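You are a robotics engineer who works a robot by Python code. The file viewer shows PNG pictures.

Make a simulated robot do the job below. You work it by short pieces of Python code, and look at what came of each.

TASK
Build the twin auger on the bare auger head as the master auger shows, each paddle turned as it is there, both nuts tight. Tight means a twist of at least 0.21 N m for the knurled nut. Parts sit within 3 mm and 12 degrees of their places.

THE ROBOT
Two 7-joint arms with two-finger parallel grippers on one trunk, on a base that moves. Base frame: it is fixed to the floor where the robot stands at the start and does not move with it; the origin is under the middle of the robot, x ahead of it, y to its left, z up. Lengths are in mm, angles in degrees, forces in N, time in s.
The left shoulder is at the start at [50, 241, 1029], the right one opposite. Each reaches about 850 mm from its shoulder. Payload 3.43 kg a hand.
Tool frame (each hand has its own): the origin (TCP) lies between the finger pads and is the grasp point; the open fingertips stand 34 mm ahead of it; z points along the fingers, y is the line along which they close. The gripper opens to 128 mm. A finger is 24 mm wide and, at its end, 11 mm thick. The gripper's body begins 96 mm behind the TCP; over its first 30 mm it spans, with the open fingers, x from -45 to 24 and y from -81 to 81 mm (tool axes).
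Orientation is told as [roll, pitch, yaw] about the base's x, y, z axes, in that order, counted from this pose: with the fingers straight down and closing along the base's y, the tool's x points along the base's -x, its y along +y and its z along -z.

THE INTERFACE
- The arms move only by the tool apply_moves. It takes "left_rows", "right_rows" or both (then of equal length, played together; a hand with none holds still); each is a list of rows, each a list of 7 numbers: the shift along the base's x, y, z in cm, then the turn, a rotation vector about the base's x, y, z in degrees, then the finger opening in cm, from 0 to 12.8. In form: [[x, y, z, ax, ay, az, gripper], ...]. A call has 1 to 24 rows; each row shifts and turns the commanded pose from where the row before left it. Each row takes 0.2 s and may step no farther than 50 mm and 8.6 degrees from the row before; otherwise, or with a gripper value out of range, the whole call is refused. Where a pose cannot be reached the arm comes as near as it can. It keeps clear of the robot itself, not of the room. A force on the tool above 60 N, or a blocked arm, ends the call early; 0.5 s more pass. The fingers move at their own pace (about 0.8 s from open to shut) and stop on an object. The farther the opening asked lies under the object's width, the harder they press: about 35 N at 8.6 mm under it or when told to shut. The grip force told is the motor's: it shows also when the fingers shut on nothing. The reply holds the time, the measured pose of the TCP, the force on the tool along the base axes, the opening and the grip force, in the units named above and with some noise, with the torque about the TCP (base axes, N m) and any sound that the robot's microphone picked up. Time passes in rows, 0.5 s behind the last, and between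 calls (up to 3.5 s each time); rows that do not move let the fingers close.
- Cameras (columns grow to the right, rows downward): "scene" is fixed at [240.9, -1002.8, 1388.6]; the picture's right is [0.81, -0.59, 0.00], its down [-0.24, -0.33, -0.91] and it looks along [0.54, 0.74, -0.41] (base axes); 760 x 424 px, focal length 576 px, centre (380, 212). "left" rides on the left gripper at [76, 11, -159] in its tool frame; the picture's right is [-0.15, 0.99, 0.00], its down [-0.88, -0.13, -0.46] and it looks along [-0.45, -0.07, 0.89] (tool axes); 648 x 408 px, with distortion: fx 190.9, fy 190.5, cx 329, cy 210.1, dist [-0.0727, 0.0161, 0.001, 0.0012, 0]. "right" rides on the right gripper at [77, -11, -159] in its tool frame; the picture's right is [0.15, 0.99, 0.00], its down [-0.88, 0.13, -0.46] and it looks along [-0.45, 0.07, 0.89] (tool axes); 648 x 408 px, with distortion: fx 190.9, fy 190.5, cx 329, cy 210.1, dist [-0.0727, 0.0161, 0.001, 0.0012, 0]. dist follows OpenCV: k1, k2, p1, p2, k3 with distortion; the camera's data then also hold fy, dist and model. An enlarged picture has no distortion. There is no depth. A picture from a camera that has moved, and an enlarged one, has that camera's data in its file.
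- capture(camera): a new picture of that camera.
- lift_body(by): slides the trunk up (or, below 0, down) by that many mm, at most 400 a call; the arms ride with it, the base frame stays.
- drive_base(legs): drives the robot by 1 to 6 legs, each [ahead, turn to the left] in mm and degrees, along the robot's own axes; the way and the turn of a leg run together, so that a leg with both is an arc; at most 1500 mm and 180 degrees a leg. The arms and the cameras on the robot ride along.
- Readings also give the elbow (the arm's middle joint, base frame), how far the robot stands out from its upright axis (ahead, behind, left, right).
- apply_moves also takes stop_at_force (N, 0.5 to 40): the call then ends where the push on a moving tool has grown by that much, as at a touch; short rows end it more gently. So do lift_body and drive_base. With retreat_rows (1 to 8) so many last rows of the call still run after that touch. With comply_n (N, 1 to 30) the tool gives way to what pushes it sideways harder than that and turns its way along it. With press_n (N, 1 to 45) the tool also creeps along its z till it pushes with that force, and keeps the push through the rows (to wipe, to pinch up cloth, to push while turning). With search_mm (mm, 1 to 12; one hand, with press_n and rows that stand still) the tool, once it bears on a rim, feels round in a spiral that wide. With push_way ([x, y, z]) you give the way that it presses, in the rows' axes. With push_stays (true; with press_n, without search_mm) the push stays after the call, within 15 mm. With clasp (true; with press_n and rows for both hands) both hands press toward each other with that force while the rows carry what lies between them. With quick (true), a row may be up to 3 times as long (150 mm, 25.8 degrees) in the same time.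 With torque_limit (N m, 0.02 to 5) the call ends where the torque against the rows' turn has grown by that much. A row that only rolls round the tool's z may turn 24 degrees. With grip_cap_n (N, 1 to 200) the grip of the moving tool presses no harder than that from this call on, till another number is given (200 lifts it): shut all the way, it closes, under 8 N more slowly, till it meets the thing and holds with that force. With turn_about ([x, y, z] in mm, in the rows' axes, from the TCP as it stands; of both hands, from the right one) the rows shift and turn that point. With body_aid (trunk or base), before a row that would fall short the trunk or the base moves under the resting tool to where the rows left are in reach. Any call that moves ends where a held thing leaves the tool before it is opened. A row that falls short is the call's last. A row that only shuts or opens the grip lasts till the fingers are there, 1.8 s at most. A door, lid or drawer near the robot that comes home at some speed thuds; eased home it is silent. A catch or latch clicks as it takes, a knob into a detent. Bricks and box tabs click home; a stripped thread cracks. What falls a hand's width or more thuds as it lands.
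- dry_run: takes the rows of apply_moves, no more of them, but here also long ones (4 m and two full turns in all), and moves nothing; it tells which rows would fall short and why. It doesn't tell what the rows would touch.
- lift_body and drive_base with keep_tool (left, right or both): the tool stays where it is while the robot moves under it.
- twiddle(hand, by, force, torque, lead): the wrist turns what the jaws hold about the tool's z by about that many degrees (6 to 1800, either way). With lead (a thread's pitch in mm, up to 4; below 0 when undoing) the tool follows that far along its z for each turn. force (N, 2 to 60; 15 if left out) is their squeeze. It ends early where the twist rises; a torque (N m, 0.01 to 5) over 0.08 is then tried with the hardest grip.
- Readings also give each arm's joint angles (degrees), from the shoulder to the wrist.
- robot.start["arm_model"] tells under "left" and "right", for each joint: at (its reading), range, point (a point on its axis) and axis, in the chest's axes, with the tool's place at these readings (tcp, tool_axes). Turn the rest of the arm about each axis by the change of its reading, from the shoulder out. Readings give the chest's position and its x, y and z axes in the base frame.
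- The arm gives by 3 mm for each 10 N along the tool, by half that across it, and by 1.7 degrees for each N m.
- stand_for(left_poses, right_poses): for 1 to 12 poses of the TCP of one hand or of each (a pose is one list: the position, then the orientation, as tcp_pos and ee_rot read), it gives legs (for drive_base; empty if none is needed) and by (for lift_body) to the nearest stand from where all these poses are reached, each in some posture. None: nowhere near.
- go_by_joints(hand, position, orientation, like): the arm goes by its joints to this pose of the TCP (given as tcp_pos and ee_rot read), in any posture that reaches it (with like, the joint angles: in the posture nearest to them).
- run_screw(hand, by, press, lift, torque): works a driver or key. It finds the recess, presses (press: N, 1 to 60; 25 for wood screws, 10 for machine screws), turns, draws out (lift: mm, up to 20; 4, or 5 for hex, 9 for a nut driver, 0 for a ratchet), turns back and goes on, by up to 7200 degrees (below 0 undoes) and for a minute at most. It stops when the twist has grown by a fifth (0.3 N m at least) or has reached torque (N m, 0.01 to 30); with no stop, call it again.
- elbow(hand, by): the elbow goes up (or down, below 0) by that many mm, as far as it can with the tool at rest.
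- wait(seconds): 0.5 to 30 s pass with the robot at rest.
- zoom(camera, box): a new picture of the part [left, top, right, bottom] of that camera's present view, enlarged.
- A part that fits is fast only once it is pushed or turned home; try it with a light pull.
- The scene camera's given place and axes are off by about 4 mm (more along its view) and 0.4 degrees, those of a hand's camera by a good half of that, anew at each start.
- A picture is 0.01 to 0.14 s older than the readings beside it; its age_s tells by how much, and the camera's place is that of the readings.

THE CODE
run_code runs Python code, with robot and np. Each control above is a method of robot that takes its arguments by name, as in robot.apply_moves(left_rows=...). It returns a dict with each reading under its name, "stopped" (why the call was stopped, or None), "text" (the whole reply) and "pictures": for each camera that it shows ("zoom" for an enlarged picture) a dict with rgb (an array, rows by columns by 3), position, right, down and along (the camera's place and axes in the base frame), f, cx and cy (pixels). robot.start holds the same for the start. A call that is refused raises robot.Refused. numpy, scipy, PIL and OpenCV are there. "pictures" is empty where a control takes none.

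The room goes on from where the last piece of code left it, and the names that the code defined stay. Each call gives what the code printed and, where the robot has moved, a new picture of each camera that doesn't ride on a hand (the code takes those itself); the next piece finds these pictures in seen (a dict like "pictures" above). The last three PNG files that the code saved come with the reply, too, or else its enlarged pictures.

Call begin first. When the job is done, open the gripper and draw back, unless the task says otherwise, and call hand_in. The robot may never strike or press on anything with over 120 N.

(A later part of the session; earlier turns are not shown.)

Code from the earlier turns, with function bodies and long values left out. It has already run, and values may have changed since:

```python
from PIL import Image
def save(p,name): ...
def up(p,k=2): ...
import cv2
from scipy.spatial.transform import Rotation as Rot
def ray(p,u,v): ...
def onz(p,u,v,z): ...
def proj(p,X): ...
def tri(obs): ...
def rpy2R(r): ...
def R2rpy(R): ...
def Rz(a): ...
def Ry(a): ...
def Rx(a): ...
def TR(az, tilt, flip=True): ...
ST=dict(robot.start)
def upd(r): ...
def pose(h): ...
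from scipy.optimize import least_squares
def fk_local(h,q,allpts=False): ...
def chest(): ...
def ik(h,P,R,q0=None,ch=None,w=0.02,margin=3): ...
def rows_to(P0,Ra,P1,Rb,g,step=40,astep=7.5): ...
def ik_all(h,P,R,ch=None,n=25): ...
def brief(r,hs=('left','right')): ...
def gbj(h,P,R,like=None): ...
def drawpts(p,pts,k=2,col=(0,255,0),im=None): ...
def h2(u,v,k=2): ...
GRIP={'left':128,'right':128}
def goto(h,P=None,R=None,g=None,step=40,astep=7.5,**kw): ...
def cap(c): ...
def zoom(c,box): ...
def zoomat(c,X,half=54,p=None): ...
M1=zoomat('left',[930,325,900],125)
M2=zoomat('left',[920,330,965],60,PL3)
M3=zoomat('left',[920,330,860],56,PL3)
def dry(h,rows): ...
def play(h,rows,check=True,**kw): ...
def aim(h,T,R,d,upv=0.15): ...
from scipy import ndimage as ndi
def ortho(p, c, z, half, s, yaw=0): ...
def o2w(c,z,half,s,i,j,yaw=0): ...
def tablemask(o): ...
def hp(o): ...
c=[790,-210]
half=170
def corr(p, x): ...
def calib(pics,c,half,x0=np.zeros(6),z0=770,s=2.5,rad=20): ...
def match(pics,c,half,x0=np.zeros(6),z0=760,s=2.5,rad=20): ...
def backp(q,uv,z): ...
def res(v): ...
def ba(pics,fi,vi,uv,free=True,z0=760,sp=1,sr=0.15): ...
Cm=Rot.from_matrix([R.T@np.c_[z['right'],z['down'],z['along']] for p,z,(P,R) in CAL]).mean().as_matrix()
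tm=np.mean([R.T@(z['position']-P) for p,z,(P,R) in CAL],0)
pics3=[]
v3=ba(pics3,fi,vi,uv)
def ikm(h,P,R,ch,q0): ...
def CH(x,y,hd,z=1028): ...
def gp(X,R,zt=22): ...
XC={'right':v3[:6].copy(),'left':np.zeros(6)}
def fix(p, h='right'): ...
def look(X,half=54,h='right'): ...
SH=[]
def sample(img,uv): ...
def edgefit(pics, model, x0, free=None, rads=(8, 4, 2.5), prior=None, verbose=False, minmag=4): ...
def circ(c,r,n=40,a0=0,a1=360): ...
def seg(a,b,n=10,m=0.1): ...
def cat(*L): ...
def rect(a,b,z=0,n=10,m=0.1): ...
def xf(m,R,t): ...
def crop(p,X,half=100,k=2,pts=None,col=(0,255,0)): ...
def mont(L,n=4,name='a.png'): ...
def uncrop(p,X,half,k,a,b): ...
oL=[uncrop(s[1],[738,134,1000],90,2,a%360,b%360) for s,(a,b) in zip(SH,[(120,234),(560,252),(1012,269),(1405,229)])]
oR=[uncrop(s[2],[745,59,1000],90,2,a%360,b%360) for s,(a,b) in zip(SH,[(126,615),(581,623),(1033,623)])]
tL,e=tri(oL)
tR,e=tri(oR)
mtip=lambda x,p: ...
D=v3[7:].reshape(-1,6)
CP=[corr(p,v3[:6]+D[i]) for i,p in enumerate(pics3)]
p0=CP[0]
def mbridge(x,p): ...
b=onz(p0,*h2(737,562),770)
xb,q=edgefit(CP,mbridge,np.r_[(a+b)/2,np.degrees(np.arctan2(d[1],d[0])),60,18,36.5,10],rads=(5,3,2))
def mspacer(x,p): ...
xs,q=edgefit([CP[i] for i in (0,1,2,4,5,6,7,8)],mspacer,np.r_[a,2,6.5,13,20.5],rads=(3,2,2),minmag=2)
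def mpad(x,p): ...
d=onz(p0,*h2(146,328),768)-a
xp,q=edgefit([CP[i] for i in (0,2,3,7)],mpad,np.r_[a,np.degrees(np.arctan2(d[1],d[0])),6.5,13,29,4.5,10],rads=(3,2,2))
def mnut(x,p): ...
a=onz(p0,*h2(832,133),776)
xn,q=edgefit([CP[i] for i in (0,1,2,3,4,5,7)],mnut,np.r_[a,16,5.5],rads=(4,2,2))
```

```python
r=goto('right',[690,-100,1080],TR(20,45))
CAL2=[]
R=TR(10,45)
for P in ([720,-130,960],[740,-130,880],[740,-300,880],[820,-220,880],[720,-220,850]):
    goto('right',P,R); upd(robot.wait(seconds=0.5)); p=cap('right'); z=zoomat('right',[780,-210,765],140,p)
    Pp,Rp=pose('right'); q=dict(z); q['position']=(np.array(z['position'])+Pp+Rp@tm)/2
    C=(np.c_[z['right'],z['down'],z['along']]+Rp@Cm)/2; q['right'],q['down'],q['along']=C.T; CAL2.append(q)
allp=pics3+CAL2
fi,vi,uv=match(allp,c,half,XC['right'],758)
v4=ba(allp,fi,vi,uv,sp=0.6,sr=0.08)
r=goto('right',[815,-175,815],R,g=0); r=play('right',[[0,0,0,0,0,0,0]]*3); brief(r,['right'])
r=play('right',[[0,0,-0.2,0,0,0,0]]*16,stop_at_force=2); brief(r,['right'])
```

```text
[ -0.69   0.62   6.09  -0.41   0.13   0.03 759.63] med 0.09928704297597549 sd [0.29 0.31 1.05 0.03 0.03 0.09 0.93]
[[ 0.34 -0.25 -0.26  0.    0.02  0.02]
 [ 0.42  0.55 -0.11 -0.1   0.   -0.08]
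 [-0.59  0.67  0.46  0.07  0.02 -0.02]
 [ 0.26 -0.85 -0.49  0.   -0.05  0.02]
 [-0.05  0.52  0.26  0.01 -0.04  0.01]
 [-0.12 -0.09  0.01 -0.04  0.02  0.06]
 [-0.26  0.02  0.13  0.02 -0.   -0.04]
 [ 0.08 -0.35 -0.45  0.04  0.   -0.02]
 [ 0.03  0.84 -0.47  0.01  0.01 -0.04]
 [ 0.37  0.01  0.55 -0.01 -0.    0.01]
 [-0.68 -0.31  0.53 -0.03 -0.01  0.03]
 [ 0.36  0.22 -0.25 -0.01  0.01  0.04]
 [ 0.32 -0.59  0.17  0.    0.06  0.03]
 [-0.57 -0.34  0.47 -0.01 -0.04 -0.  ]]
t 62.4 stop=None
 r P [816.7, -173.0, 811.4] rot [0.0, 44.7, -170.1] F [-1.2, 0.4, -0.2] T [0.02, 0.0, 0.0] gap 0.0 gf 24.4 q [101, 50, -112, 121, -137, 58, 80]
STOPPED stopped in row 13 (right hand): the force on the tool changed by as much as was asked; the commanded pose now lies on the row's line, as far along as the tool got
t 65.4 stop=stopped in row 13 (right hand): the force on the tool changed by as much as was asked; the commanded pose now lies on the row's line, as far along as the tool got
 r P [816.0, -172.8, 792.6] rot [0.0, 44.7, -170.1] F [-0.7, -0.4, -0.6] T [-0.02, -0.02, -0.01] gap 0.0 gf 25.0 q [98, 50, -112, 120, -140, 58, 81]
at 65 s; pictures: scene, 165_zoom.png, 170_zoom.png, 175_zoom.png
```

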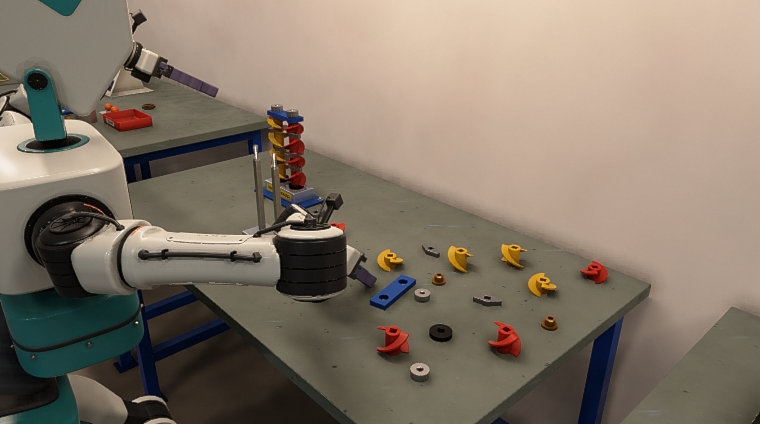

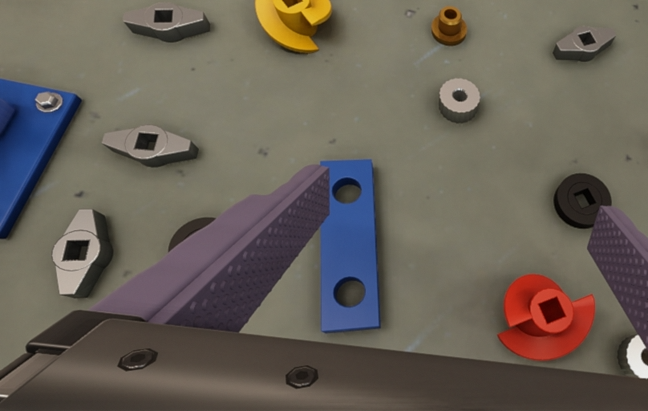

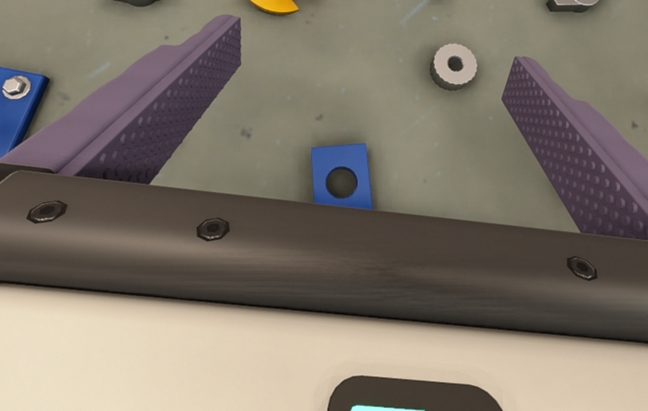

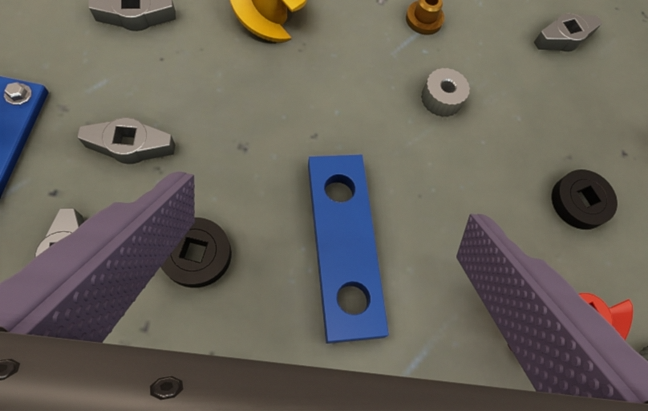

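```python
print(r['text'])
p=cap('right'); up(p).save('a.png')
z=zoom('scene',[300,190,480,330]); up(z).save('b.png')
```

```text
t: 65.4
left_tcp_pos: [707.5, 401.4, 1099.9]
left_ee_rot: [0.2, 59.8, -179.8]
left_contact_force: [0.6, 0.6, -0.6]
left_wrist_torque: [0.01, 0.0, -0.01]
left_finger_gap: 127.8
left_gripper_force: 0.0
left_joint angles: [123.0, 92.8, -76.8, 126.7, -97.2, 78.5, 34.9]
left_elbow: [321.0, 551.1, 1033.1]
right_tcp_pos: [816.0, -172.8, 792.6]
right_ee_rot: [0.0, 44.7, -170.1]
right_contact_force: [-0.7, -0.4, -0.6]
right_wrist_torque: [-0.02, -0.02, -0.01]
right_finger_gap: 0.0
right_gripper_force: 25.0
right_joint angles: [98.0, 49.5, -112.4, 120.3, -140.3, 57.6, 81.0]
right_elbow: [537.2, -463.3, 1049.1]
right joints allow a turn about the tool's z of: [150.0, -280.0]
trunk travel left (down, up): [-197.0, 204.0]
robot x, y, heading: [270.6, -0.0, 0.4]
stands out: [576.0, 280.0, 613.0, 532.0]
chest position: [273.4, 0.2, 1024.5]
chest axes: [[1.0, 0.001, 0.0], [-0.001, 1.0, 0.0], [0.0, 0.0, 1.0]]
stopped in row 13 (right hand): the force on the tool changed by as much as was asked; the commanded pose now lies on the row's line, as far along as the tool got
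at 65 s; pictures: a.png, b.png
```

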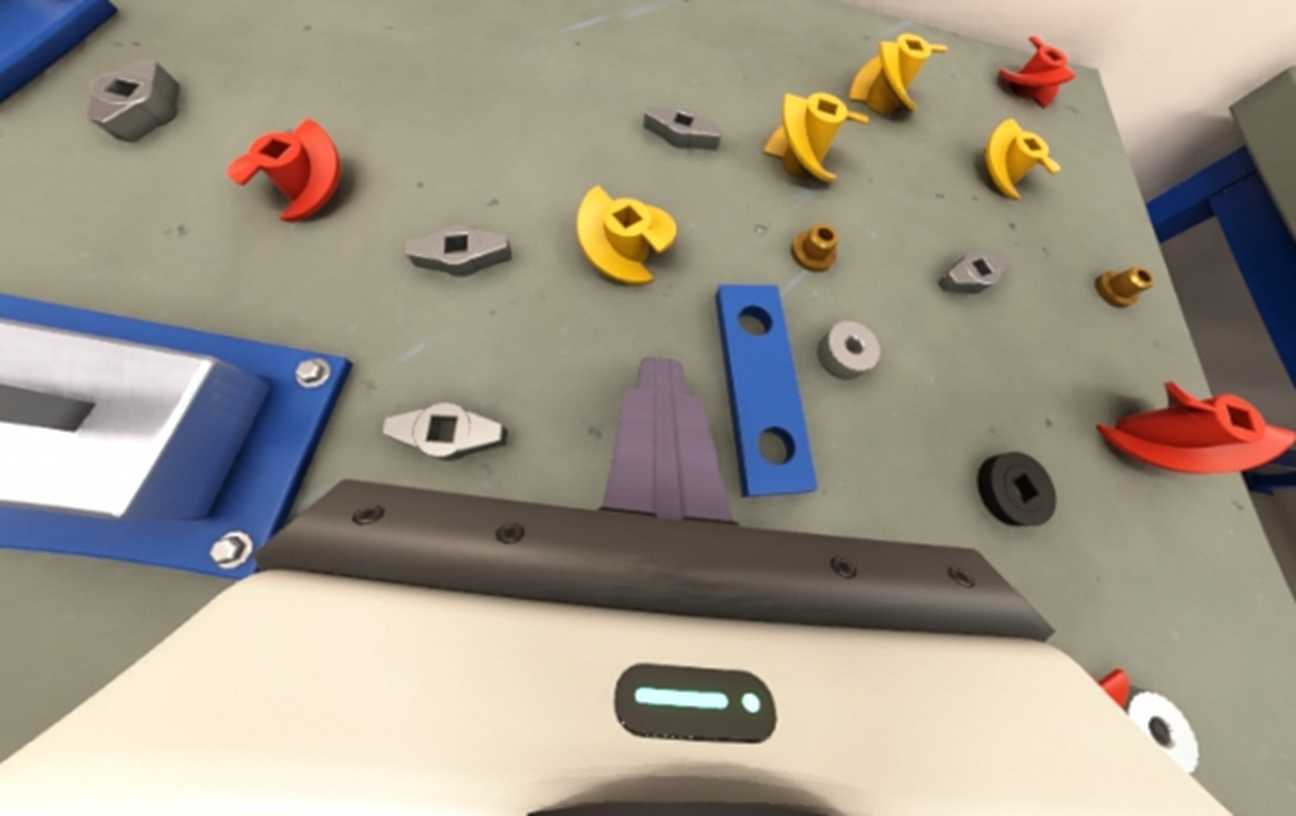

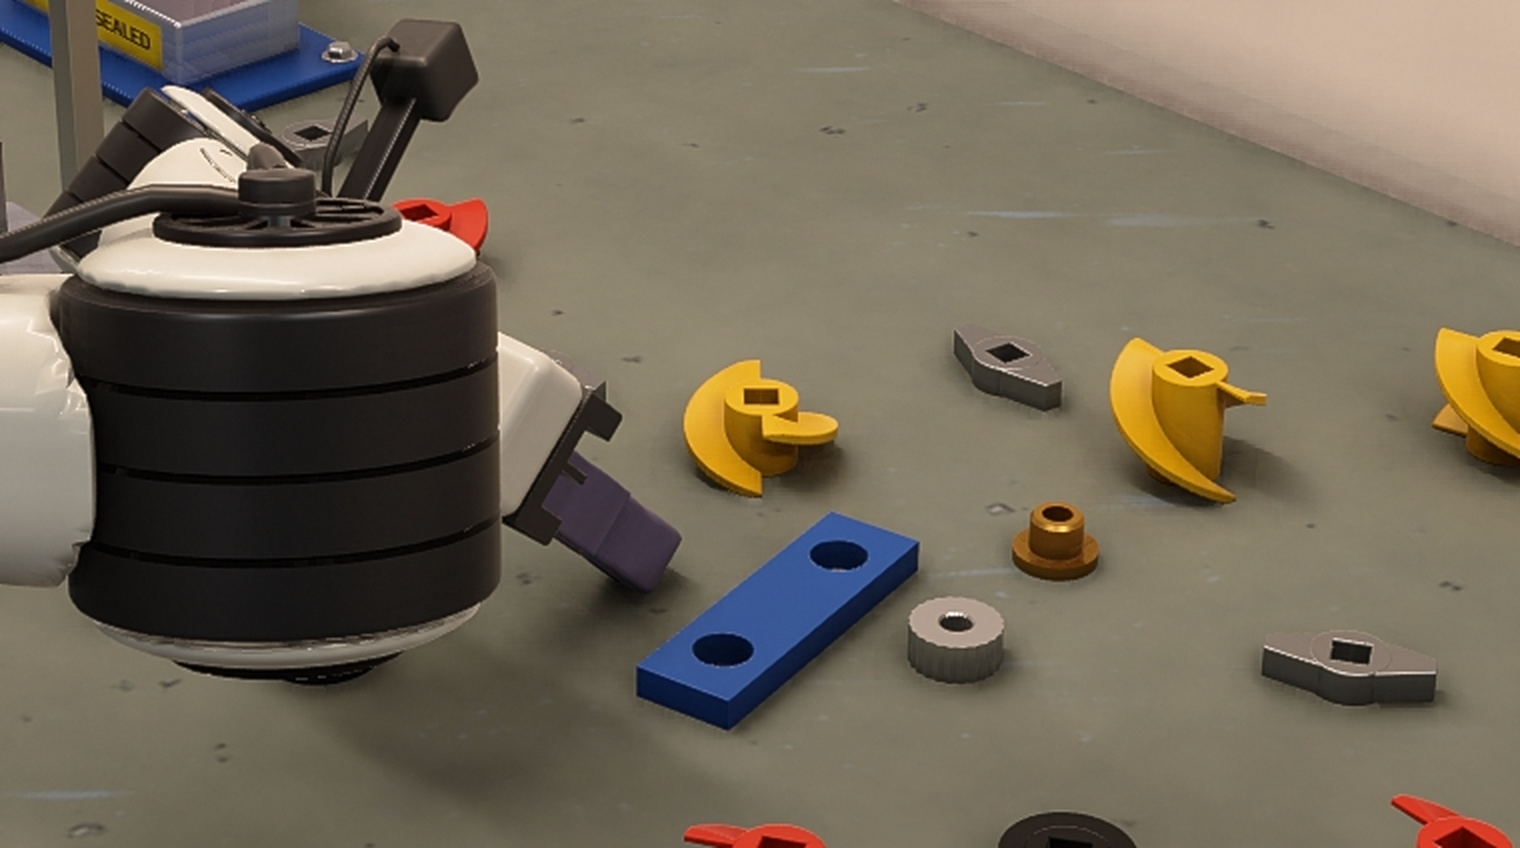

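```python
XC['right']=v4[:6].copy(); ZT=760.0
FCL=fix(cap('right')); FZ=look(pose('right')[0]+pose('right')[1]@np.array([0,0,20]))
r=play('right',[[0,0,0.5,0,0,0,0]]*6+[[0,0,1.5,0,0,0,0]]*8); brief(r,['right'])
r=upd(robot.wait(seconds=1)); brief(r,['right'])
for rows in ([[-3.2,-1.5,0,0,0,0,0]]*3,[[3.2,1.5,0,0,0,0,0]]*3,[[-.8,-.375,0,0,0,0,0]]*12,[[.8,.375,0,0,0,0,0]]*12):
    r=play('right',rows); brief(r,['right']); print(r['chest position'])
    r=upd(robot.wait(seconds=1)); print('   ',r['right_tcp_pos'],r['chest position'])
```

```text
t 68.7 stop=None
 r P [816.6, -170.5, 944.0] rot [0.0, 44.7, -170.1] F [0.9, 0.3, 0.0] T [0.0, -0.01, 0.01] gap 0.0 gf 24.4 q [116, 50, -103, 119, -112, 66, 66]
t 69.7 stop=None
 r P [816.4, -170.6, 943.8] rot [0.0, 44.7, -170.1] F [-0.8, -0.2, 0.7] T [0.01, 0.04, 0.01] gap 0.0 gf 24.8 q [116, 50, -104, 119, -112, 66, 66]
t 70.7 stop=None
 r P [719.2, -216.9, 947.6] rot [0.0, 45.0, -170.0] F [-0.5, 0.2, -0.9] T [0.0, -0.03, 0.0] gap 0.0 gf 24.0 q [121, 69, -101, 140, -110, 72, 66]
[273.7, 0.8, 1027.0]
    [719.2, -216.7, 946.9] [273.5, 0.7, 1027.0]
t 72.7 stop=None
 r P [814.9, -170.4, 946.1] rot [0.3, 44.6, -170.0] F [-0.6, 0.9, 0.0] T [0.03, 0.01, -0.01] gap 0.0 gf 24.6 q [116, 50, -103, 119, -112, 66, 66]
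[272.3, -0.4, 1024.2]
    [814.7, -170.4, 946.0] [272.5, -0.2, 1024.2]
t 76.4 stop=None
 r P [718.6, -217.2, 944.6] rot [0.3, 44.9, -169.8] F [0.7, 0.1, 1.1] T [0.01, -0.06, 0.02] gap 0.0 gf 24.4 q [120, 68, -101, 140, -110, 72, 66]
[272.2, -0.1, 1025.4]
    [719.0, -217.0, 944.4] [272.3, 0.0, 1025.4]
t 80.1 stop=None
 r P [815.2, -174.1, 942.1] rot [0.4, 44.7, -169.9] F [1.0, 0.3, 0.0] T [0.03, 0.02, 0.0] gap 0.0 gf 24.5 q [116, 51, -104, 120, -113, 66, 66]
[273.3, 0.5, 1026.2]
    [814.8, -174.2, 942.3] [273.2, 0.5, 1026.2]
at 81 s; pictures: scene, 187_zoom.png
```

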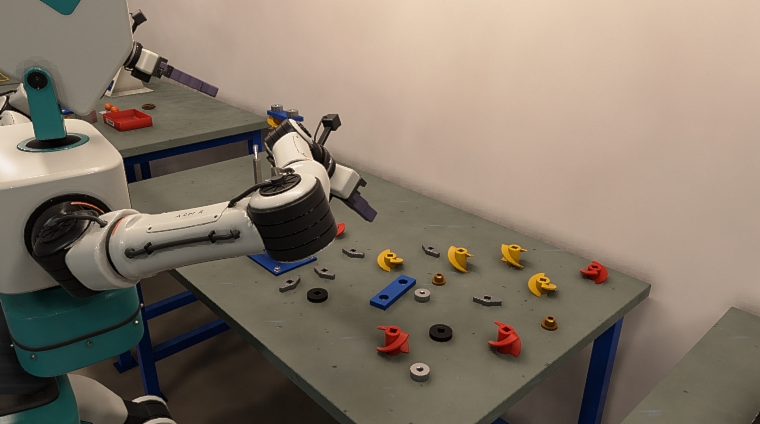

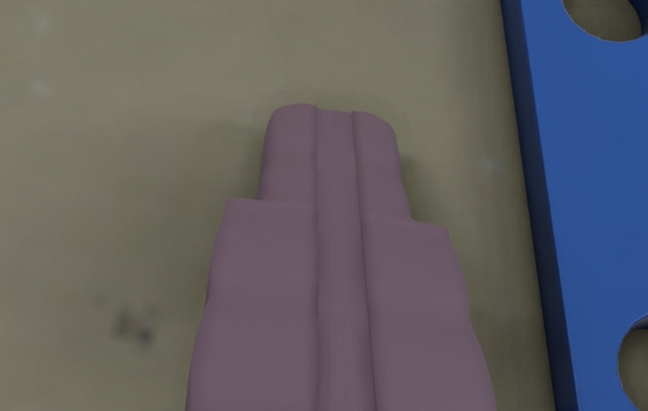

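```python
log=[]
def rec(d):
    p=cap('right'); z=zoomat('right',[880,-150,760],140,p); P,R=pose('right'); log.append((np.array(d),P,R,z,np.array(ST['right_joint angles']),np.array(ST['chest position'])))
rec([0,0,0]); cum=np.zeros(3)
for d in ([1,0,0],[1,0,0],[1,0,0],[-1,0,0],[-1,0,0],[0,1,0],[0,1,0],[0,-2,0],[0,0,-5],[0,0,-10],[0,0,-20],[0,0,35],[20,0,0],[-21,0,0]):
    n=int(max(1,np.ceil(np.linalg.norm(d)/5)))
    play('right',[list(np.array(d)/10/n)+[0,0,0,0]]*n,check=False); cum=cum+d; rec(cum)
pp=[l[3] for l in log]
fi,vi,uv=match(pp,[890,-150],130,XC['right'],760)
# true translation of each view against view 0 (orientation taken from the readings)
q0=corr(pp[0],XC['right']); m0=vi==0; Xw={f:np.r_[x,760] for f,x in zip(fi[m0],backp(q0,uv[m0],760))}
for b,l in enumerate(log):
    m=(vi==b)&np.isin(fi,list(Xw)); X=np.array([Xw[f] for f in fi[m]]); q=corr(pp[b],XC['right'])
    def f(x):
        qq=dict(q); qq['position']=q['position']+x; return (proj(qq,X)-uv[m]).ravel()
    s=least_squares(f,np.zeros(3),loss='soft_l1',f_scale=0.3)
    print(l[0],'tcp-cmd',(l[1]-log[0][1]-l[0]).round(1),'cam-cmd',(q['position']-q0['position']-l[0]).round(1),'true-cmd',(q['position']+s.x-q0['position']-l[0]).round(1),'rot',Rot.from_matrix(l[2]@log[0][2].T).as_rotvec(degrees=True).round(1),l[5],m.sum())
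up(pp[0],1).save('a.png')
```

```text
[0 0 0] tcp-cmd [0. 0. 0.] cam-cmd [0. 0. 0.] true-cmd [0. 0. 0.] rot [0. 0. 0.] [ 273.2    0.5 1026.2] 13
[1. 0. 0.] tcp-cmd [0.2 3.1 0.3] cam-cmd [-0.  -0.1  0.7] true-cmd [-0.7 -0.   0.5] rot [ 0.  -0.  -0.1] [ 273.2    0.6 1026.2] 13
[2. 0. 0.] tcp-cmd [-0.3  1.1  0.9] cam-cmd [-0.1 -1.2  0.3] true-cmd [-1.1  0.8  1.3] rot [0. 0. 0.] [ 273.2    0.5 1026.2] 13
[3. 0. 0.] tcp-cmd [-0.1  2.7  1.1] cam-cmd [ 1.3  0.7 -0.2] true-cmd [0.9 0.3 1.5] rot [0. 0. 0.] [ 273.2    0.5 1026.2] 13
[2. 0. 0.] tcp-cmd [0.9 2.7 1. ] cam-cmd [ 2.3  0.7 -0.3] true-cmd [1.9 0.5 1.6] rot [0. 0. 0.] [ 273.2    0.5 1026.2] 13
[1. 0. 0.] tcp-cmd [2.  3.1 1.6] cam-cmd [1.1 1.7 2.1] true-cmd [1.5 1.4 1. ] rot [0. 0. 0.] [ 273.2    0.5 1026.2] 13
[1. 1. 0.] tcp-cmd [ 1.1  4.  -0.1] cam-cmd [ 1.9  0.2 -0.7] true-cmd [1.8 1.4 1.2] rot [0. 0. 0.] [ 273.3    0.6 1026.2] 13
[1. 2. 0.] tcp-cmd [0.2 2.5 1.2] cam-cmd [1.  0.4 0.3] true-cmd [1.  0.8 0.8] rot [0. 0. 0.] [ 273.2    0.5 1026.2] 13
[1. 0. 0.] tcp-cmd [ 0.5  3.1 -0.1] cam-cmd [1.3 0.2 1. ] true-cmd [1.4 1.9 1.2] rot [0. 0. 0.] [ 273.2    0.5 1026.2] 13
[ 1.  0. -5.] tcp-cmd [2.1 0.8 0.4] cam-cmd [ 2.2  0.7 -0.6] true-cmd [2.6 1.2 0.5] rot [ 0.  -0.  -0.1] [ 273.3    0.5 1026.2] 13
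[  1.   0. -15.] tcp-cmd [1.1 1.  0.7] cam-cmd [1.  0.  0.5] true-cmd [ 1.3 -0.4  1.3] rot [0. 0. 0.] [ 273.3    0.5 1026.2] 13
[  1.   0. -35.] tcp-cmd [-0.1  1.3  2. ] cam-cmd [1.2 0.5 1.2] true-cmd [ 1.1 -0.7  1.2] rot [0. 0. 0.] [ 273.2    0.5 1026.2] 13
[1. 0. 0.] tcp-cmd [2.1 1.4 2.5] cam-cmd [3.3 0.1 1.6] true-cmd [ 2.3 -0.4  1.9] rot [ 0.  -0.  -0.1] [ 273.7    0.  1024.6] 13
[21.  0.  0.] tcp-cmd [0.7 0.9 2.4] cam-cmd [3.  0.2 2.3] true-cmd [1.  0.5 1.7] rot [0. 0. 0.] [ 273.8    0.  1024.6] 12
[0. 0. 0.] tcp-cmd [-0.6  0.6  0.6] cam-cmd [0.5 0.5 0.3] true-cmd [-0.1  0.3  1.3] rot [ 0.  -0.1 -0.1] [ 273.7    0.  1024.6] 13
at 92 s; pictures: scene, a.png
```

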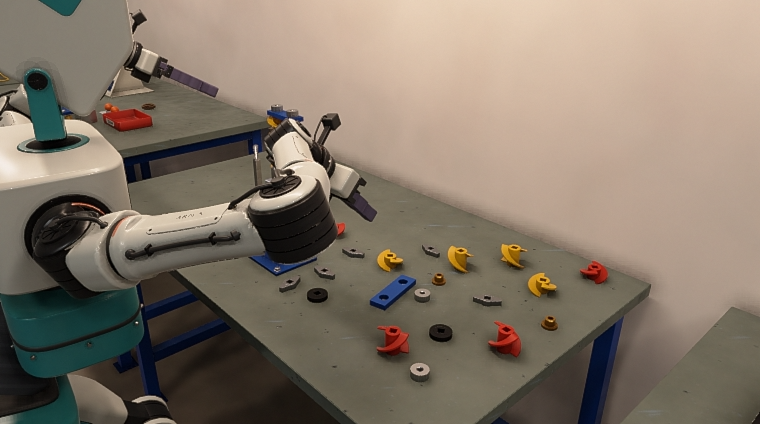

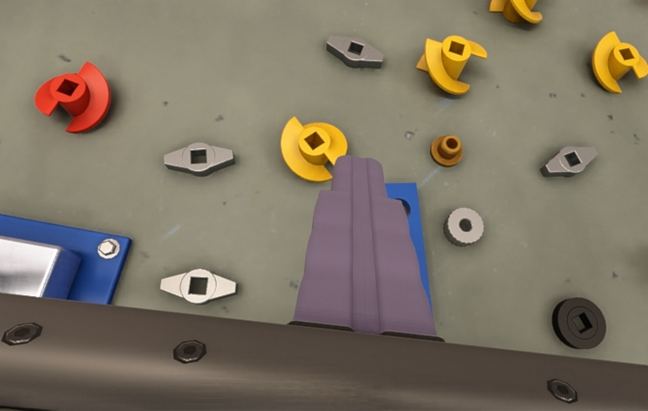

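```python
dX=v4[:6]-v3[:6]
SH=[tuple(corr(p,dX) for p in s) for s in SH]
tL,e=tri([(corr(o[0],dX),o[1],o[2]) for o in oL]); print(tL,e); tR,e=tri([(corr(o[0],dX),o[1],o[2]) for o in oR]); print(tR,e); print(np.linalg.norm(tL-tR),np.degrees(np.arctan2(tR[0]-tL[0],tL[1]-tR[1])))
D=v4[7:].reshape(-1,6); CP=[corr(p,v4[:6]+D[i]) for i,p in enumerate(allp)]
xb[2]=772; xb,q=edgefit(CP[:9],mbridge,xb,rads=(5,3,2)); print('bridge',xb,q)
xs,q=edgefit([CP[i] for i in (0,1,2,4,5,6,7,8)],mspacer,xs+np.r_[0,0,2,0,0,0,0],rads=(3,2,2),minmag=2); print('spacer',xs,q)
xp,q=edgefit([CP[i] for i in (0,2,3,7,11,13)],mpad,xp+np.r_[0,0,2,0,0,0,0,0,0],rads=(3,2,2)); print('pad',xp,q)
xn,q=edgefit([CP[i] for i in (0,1,2,3,4,5,11,12,13)],mnut,xn+np.r_[0,0,4,0,0],rads=(4,2,2)); print('nut',xn,q)
# plate edge direction and shank size
p=SH[0][2]
a,b=onz(p,*h2(331,325),766),onz(p,*h2(803,387),766); print(a,b,np.linalg.norm(a-b),np.degrees(np.arctan2(*(b-a)[1::-1])))
a2=onz(p,*h2(252,821),766); print(np.degrees(np.arctan2(*(a-a2)[1::-1]))-90)
for z in (965,970,975): 
    a,b=onz(p,*h2(518,643),z),onz(p,*h2(611,656),z); print(z,(a+b)/2-onz(p,*h2(591,497),tR[2]),np.linalg.norm(a-b),np.degrees(np.arctan2(*(b-a)[1::-1])))
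p=SH[3][1]
a,b=onz(p,*h2(354,637),766),onz(p,*h2(1120,731),766); print(a,b,np.degrees(np.arctan2(*(a-b)[1::-1]))-90)
for z in (965,970,975): 
    a,b=onz(p,*h2(702,612),z),onz(p,*h2(794,626),z); print(z,(a+b)/2-onz(p,*h2(794,464),tL[2]),np.linalg.norm(a-b),np.degrees(np.arctan2(*(a-b)[1::-1]))-90)
```

```text
[ 732.79  117.1  1009.03] [0.4, 0.5, 0.2, 0.1]
[ 740.95   45.46 1009.56] [0.3, 0.4, 0.2]
72.10159263467568 6.49197659340294
bridge [ 757.52 -229.06  771.38   22.08   60.1    17.94   36.13   10.02] 0.9989316239316239
spacer [ 724.25 -143.11  769.2     2.27    6.89   12.48   21.03] 0.8695652173913043
pad [781.62 -75.84 771.43 103.88   6.41  13.25  27.79   3.93  10.32] 0.9278846153846154
nut [ 893.9  -268.21  773.4    15.66    5.69] 0.9148148148148149
[671.93 173.44 766.  ] [779.6 186.3 766. ] 108.42897656297781 6.807520873110881
6.383940049126963
965 [  0.79  -2.29 -44.56] 11.808043708389842 5.762239459349869
970 [  0.82  -4.   -39.56] 11.588769169465293 5.762239459349951
975 [  0.85  -5.71 -34.56] 11.36949463054074 5.762239459349965
[778.9 186.2 766. ] [798.46  16.42 766.  ] 6.569929145741625
965 [ -2.58  -1.44 -44.03] 11.997534900979485 4.938759718863608
970 [ -4.44  -1.12 -39.03] 11.776863709714167 4.93875971886348
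975 [ -6.3   -0.8  -34.03] 11.556192518448821 4.938759718863338
at 92 s; pictures: none, as the robot has not moved
```

```python
YH=6.5; TIP={'L':np.array([732.8,117.1,1009.3]),'R':np.array([740.95,45.5,1009.3])}
CMD={}
def sync(h='right'): CMD[h]=pose(h)
def mv(P=None,R=None,g=None,step=30,astep=6,h='right',**kw):
    P0,Ra=CMD[h]; P=P0 if P is None else np.array(P,float); R=Ra if R is None else R
    if g is not None: GRIP[h]=g
    r=play(h,rows_to(P0,Ra,P,R,GRIP[h],step,astep),**kw)
    if r['stopped'] or 'out of reach' in r['text']: sync(h)
    else:
        CMD[h]=(P,R)
        if np.linalg.norm(pose(h)[0]-P)>5: print('far from command',pose(h)[0]-P)
    return r
P,R=pose('right'); CMD['right']=(np.mean([l[1]-l[0] for l in log],0),R)
SV=[]
for P,az,tilt in (([850,-120,960],10,45),([920,-300,960],0,45),([980,-330,930],-5,55),([800,-330,930],0,40)):
    r=mv(P,TR(az,tilt),g=128); SV.append(fix(cap('right'))); print(np.round(r['right_joint angles']),pose('right')[0]-P)
o=ortho(SV[1],[950,-150],775,400,1.7); Image.fromarray(o).save('a.png'); up(SV[2]).save('b.png')
```

```text
[ 116.   39. -102.  109. -110.   67.   68.] [-1.3 -0.2 -0.9]
[ 113.   53. -104.   93. -106.   60.   47.] [1.2 0.9 2.2]
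[ 106.   50. -106.   86. -123.   48.   58.] [2.5 0.4 1.2]
[ 117.   72. -104.  118. -107.   69.   50.] [ 0.1 -0.6 -1.6]
at 97 s; pictures: scene, a.png, b.png
```

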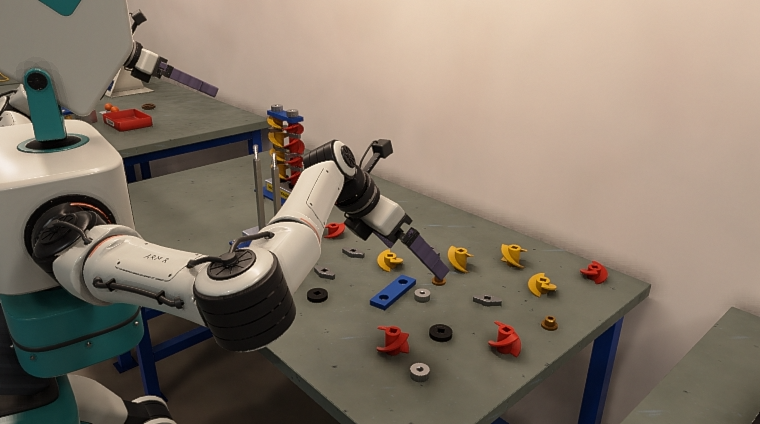

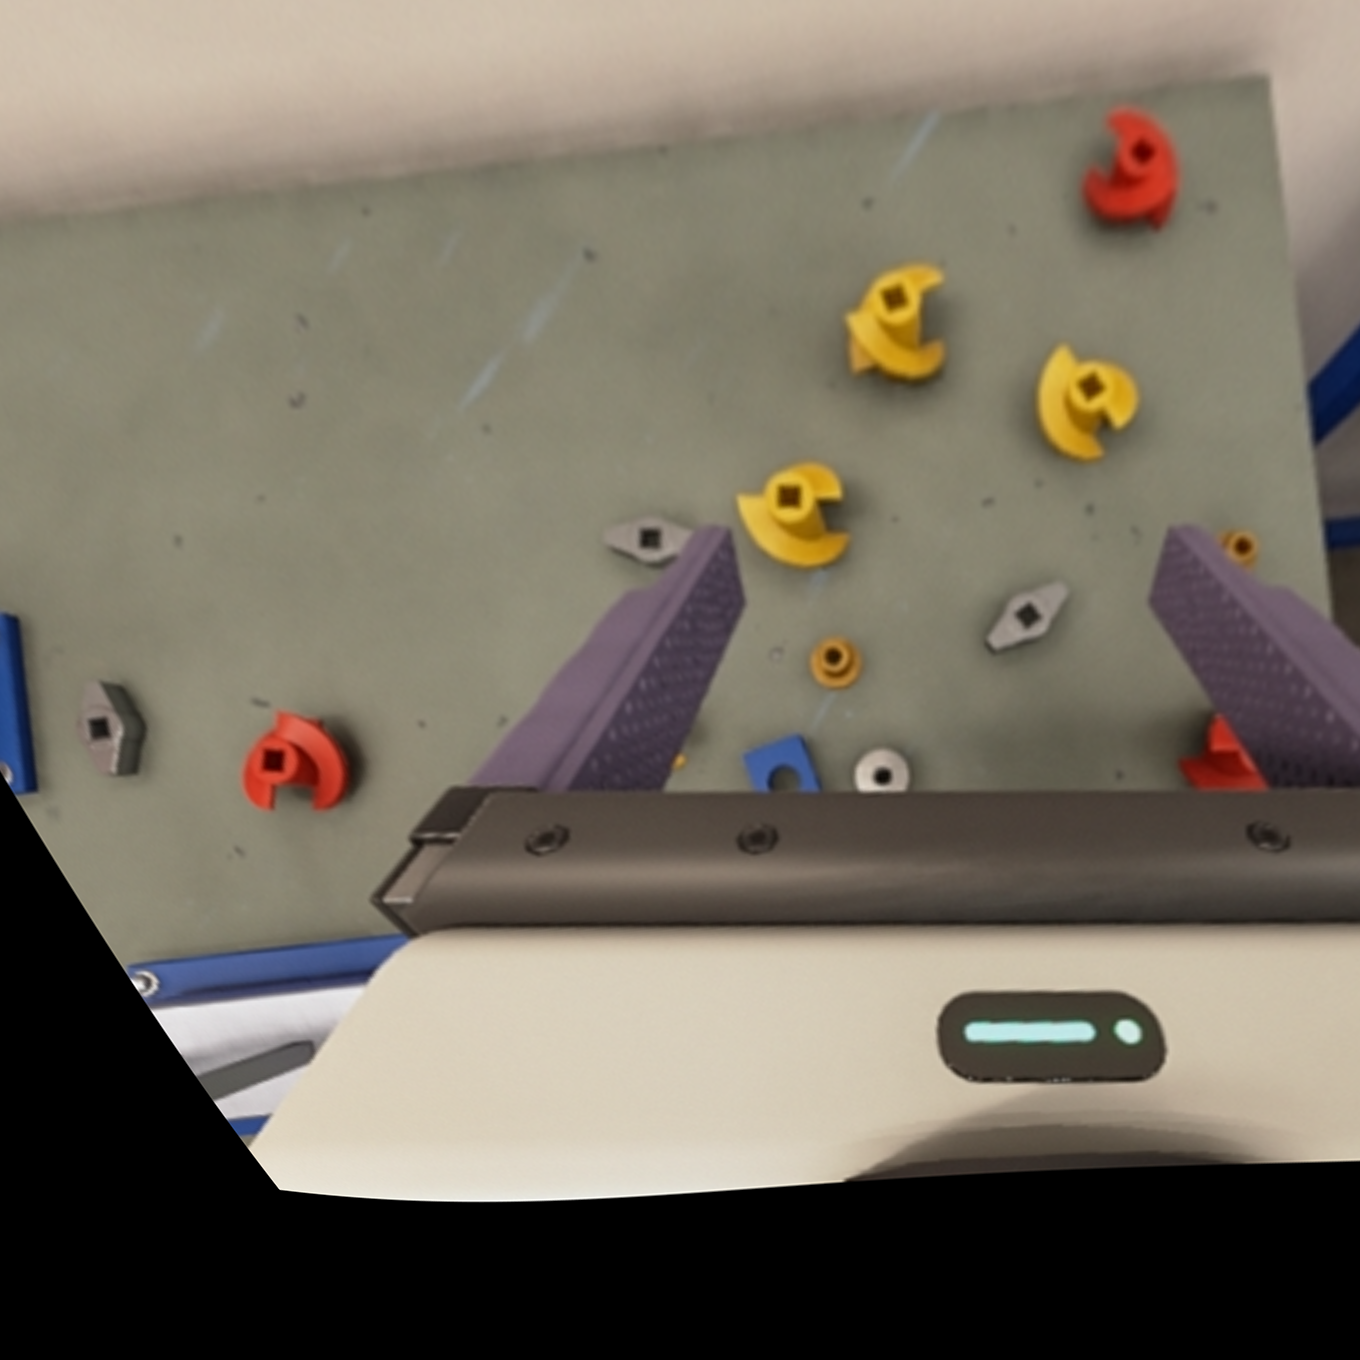

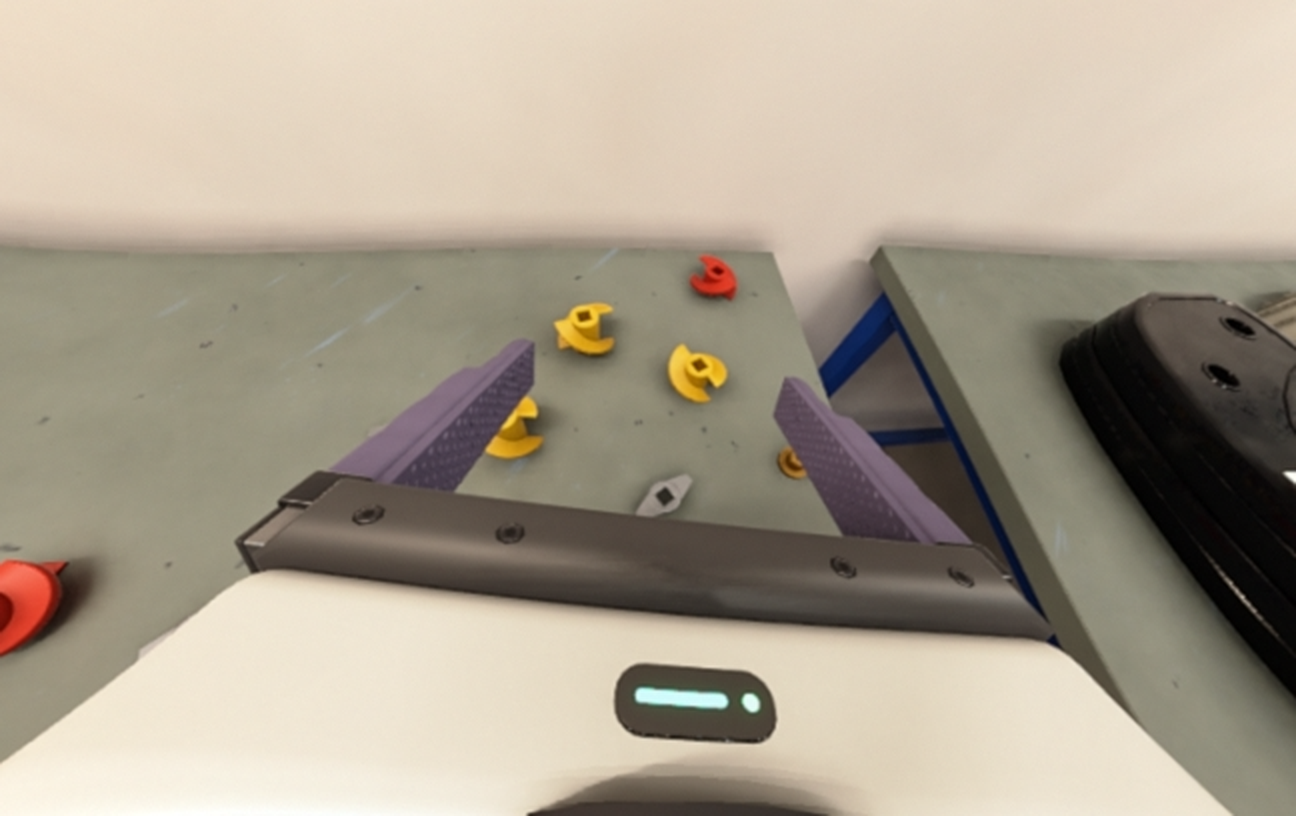

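```python
def helix(r,H,t,s,u0,u1,n):
    u=np.linspace(u0,u1,n); a=np.pi*u*(-s)   # u=0 at the top end, going down
    P=np.c_[r*np.cos(a),r*np.sin(a),-(H-t)*u]; T=np.c_[s*np.sin(a)*r*np.pi,-s*np.cos(a)*r*np.pi,-(H-t)+0*u]
    return P,T/np.linalg.norm(T,axis=1)[:,None]
def elem_edges(H,s,r=28,hub=13.2,hole=6.5,t=3,u1=0.98):
    h=helix(r,H,t,s,0.02,u1,24); e=seg([hub,0,0],[r,0,0],6); e2=seg([-hub,0,-(H-t)],[-r,0,-(H-t)],4,0.3)
    f=cat(h,e,e2) if u1>0.9 else cat(h,e)
    return cat(rect(hole,hole,0,8),circ([0,0,0],hub,30),f,xf(f,Rz(180),[0,0,0]))
def mk_elem(s): return lambda x,p: xf(elem_edges(x[4],s,x[5],x[6],x[7]),Rz(x[3]),x[:3])
p=CP[11]; 
a=onz(p,553,310,800); d=onz(p,594,297,800)-a
xe,q=edgefit([CP[11]],mk_elem(1),np.r_[a,np.degrees(np.arctan2(d[1],d[0])),40,28,13.2,6.5],[0,1,3],rads=(4,3))
xe,q=edgefit([CP[0],CP[11],CP[9],CP[13]],mk_elem(1),xe,rads=(5,3,2,2)); print(xe,q)
p=SH[3][1]; a=onz(p,*h2(952,225),788); d=onz(p,*h2(983,125),788)-a
xe2,q=edgefit([p],mk_elem(1),np.r_[a,np.degrees(np.arctan2(d[1],d[0])),28,28,13.2,6.5],[0,1,3],rads=(4,3))
xe2,q=edgefit([p,corr(pp[0],XC['right'])],mk_elem(1),xe2,rads=(5,3,2,2)); print(xe2,q)
mont([crop(CP[i],xe[:3],70,3,mk_elem(1)(xe,None)[0]) for i in (0,11,9)]+[crop(pq,xe2[:3],hf,210/hf,mk_elem(1)(xe2,None)[0]) for pq,hf in ((p,105),(corr(pp[0],XC['right']),70))],3)
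```

```text
[ 744.55 -366.76  801.66  -51.9    43.72   28.38   13.34    6.42] 0.5846153846153846
[900.17  77.81 787.36  -3.87  26.53  27.94  13.44   6.3 ] 0.8461538461538461
at 97 s; pictures: a.png
```

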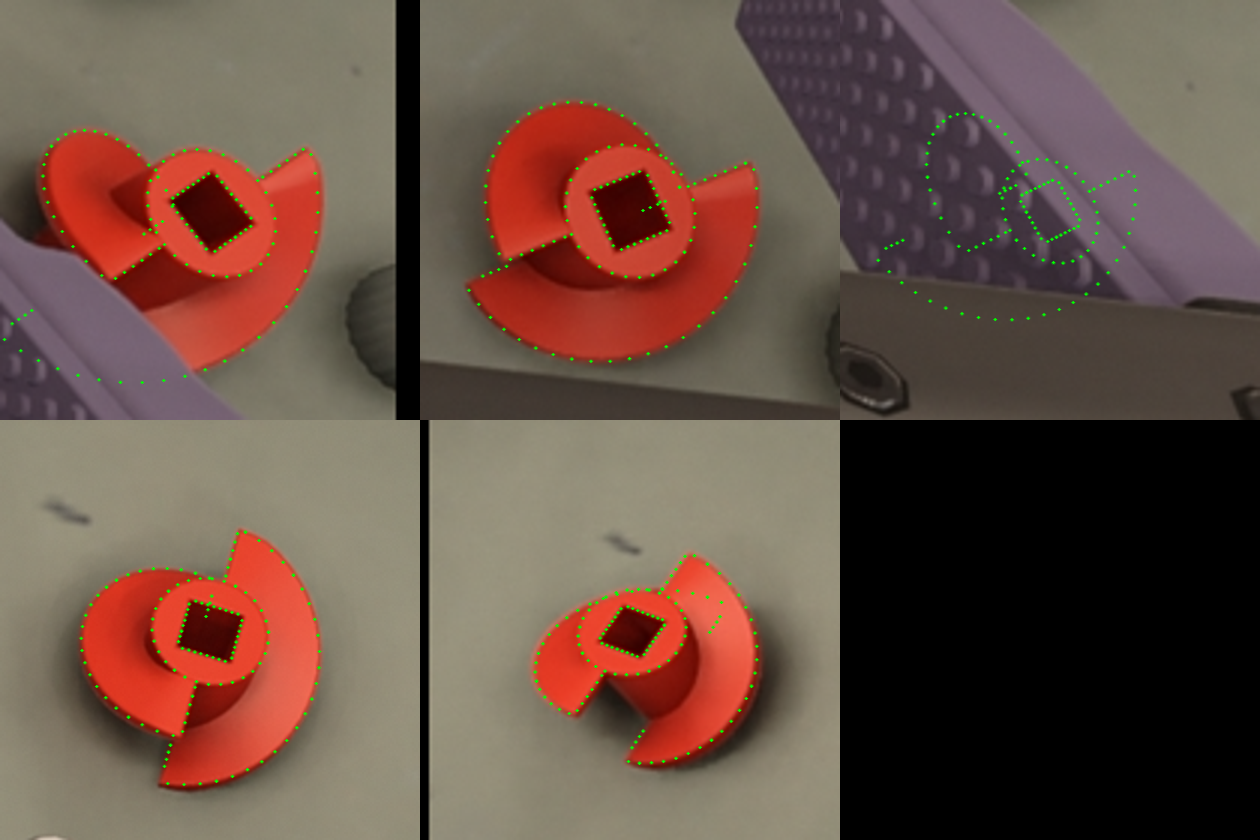

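```python
def z_at(p,u,v,xy):
    o,d=ray(p,u,v); t=((np.array(xy)[:2]-o[:2])@d[:2])/(d[:2]@d[:2]); X=o+t*d; return X,np.linalg.norm(X[:2]-np.array(xy)[:2])
for uvv,cn in (((95,402),(6,-6)),((78,430),(-6,-6))):
    print(z_at(FCL,*h2(*uvv),TIP['R']+Rz(YH)@np.r_[cn,0]))
def pad_edges(): 
    h,r,L,w,w0=6.4,13.25,27.9,3.95,10.3; x0=np.sqrt(r*r-w0*w0)
    return cat(rect(h,h,0,8),circ([0,0,0],r,30),*[seg([s*L,-w,0],[s*L,w,0],5) for s in (1,-1)],*[seg([s*L,t*w,0],[s*x0,t*w0,0],8) for s in (1,-1) for t in (1,-1)])
def pad_outline(): m=pad_edges(); return m[0][62:],m[1][62:]
def master_model(x,p=None):
    L=[]; zb=x[2]; HP_,HL,HS=x[4:7]
    for side,s,pads in ((1,-1,(0,90,0)),(-1,1,(90,0,90))):
        z=zb; 
        for i,H in enumerate((HL,HS,HL,HS)):
            z+=H; h=helix(28,H,3,s,0.08,0.92,20)
            L.append(xf(h,Rz(90 if s<0 else -90),[0,36*side,z]))
            if i<3:
                z+=HP_; o=pad_outline(); o=xf(o,Rz(pads[i]),[0,0,0]); k=o[0][:,0]<0.1; L.append((o[0][k]+[0,36*side,z],o[1][k]))
    return xf(cat(*L),Rz(x[3]),[x[0],x[1],0])
a=onz(M1,*h2(389,146),1013); b=onz(M1,*h2(610,107),1013); print(a,b,np.linalg.norm(a-b))
xm=np.r_[(a+b)[:2]/2,806,6.5,12,42,28]
xm,q=edgefit([M1],master_model,xm,[0,1,2,3],rads=(8,6,4,3)); print(xm,q)
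xm,q=edgefit([M2,M3],master_model,xm,rads=(6,4,3,2)); print(xm,q)
Image.fromarray(drawpts(M1,master_model(xm)[0])).save('a.png')
Image.fromarray(drawpts(M3,master_model(xm)[0])).save('b.png')
```

```text
(array([747.87,  40.23, 801.66]), np.float64(0.27693505532151996))
(array([736.61,  38.96, 800.75]), np.float64(0.9472910008660537))
[ 936.55  398.96 1013.  ] [ 946.14  323.95 1013.  ] 75.62629670410237
[923.53 357.58 810.97   6.33  12.    42.    28.  ] 0.39792387543252594
[925.98 357.99 810.83   6.59  12.72  41.16  26.3 ] 0.4083044982698962
at 97 s; pictures: a.png, b.png
```

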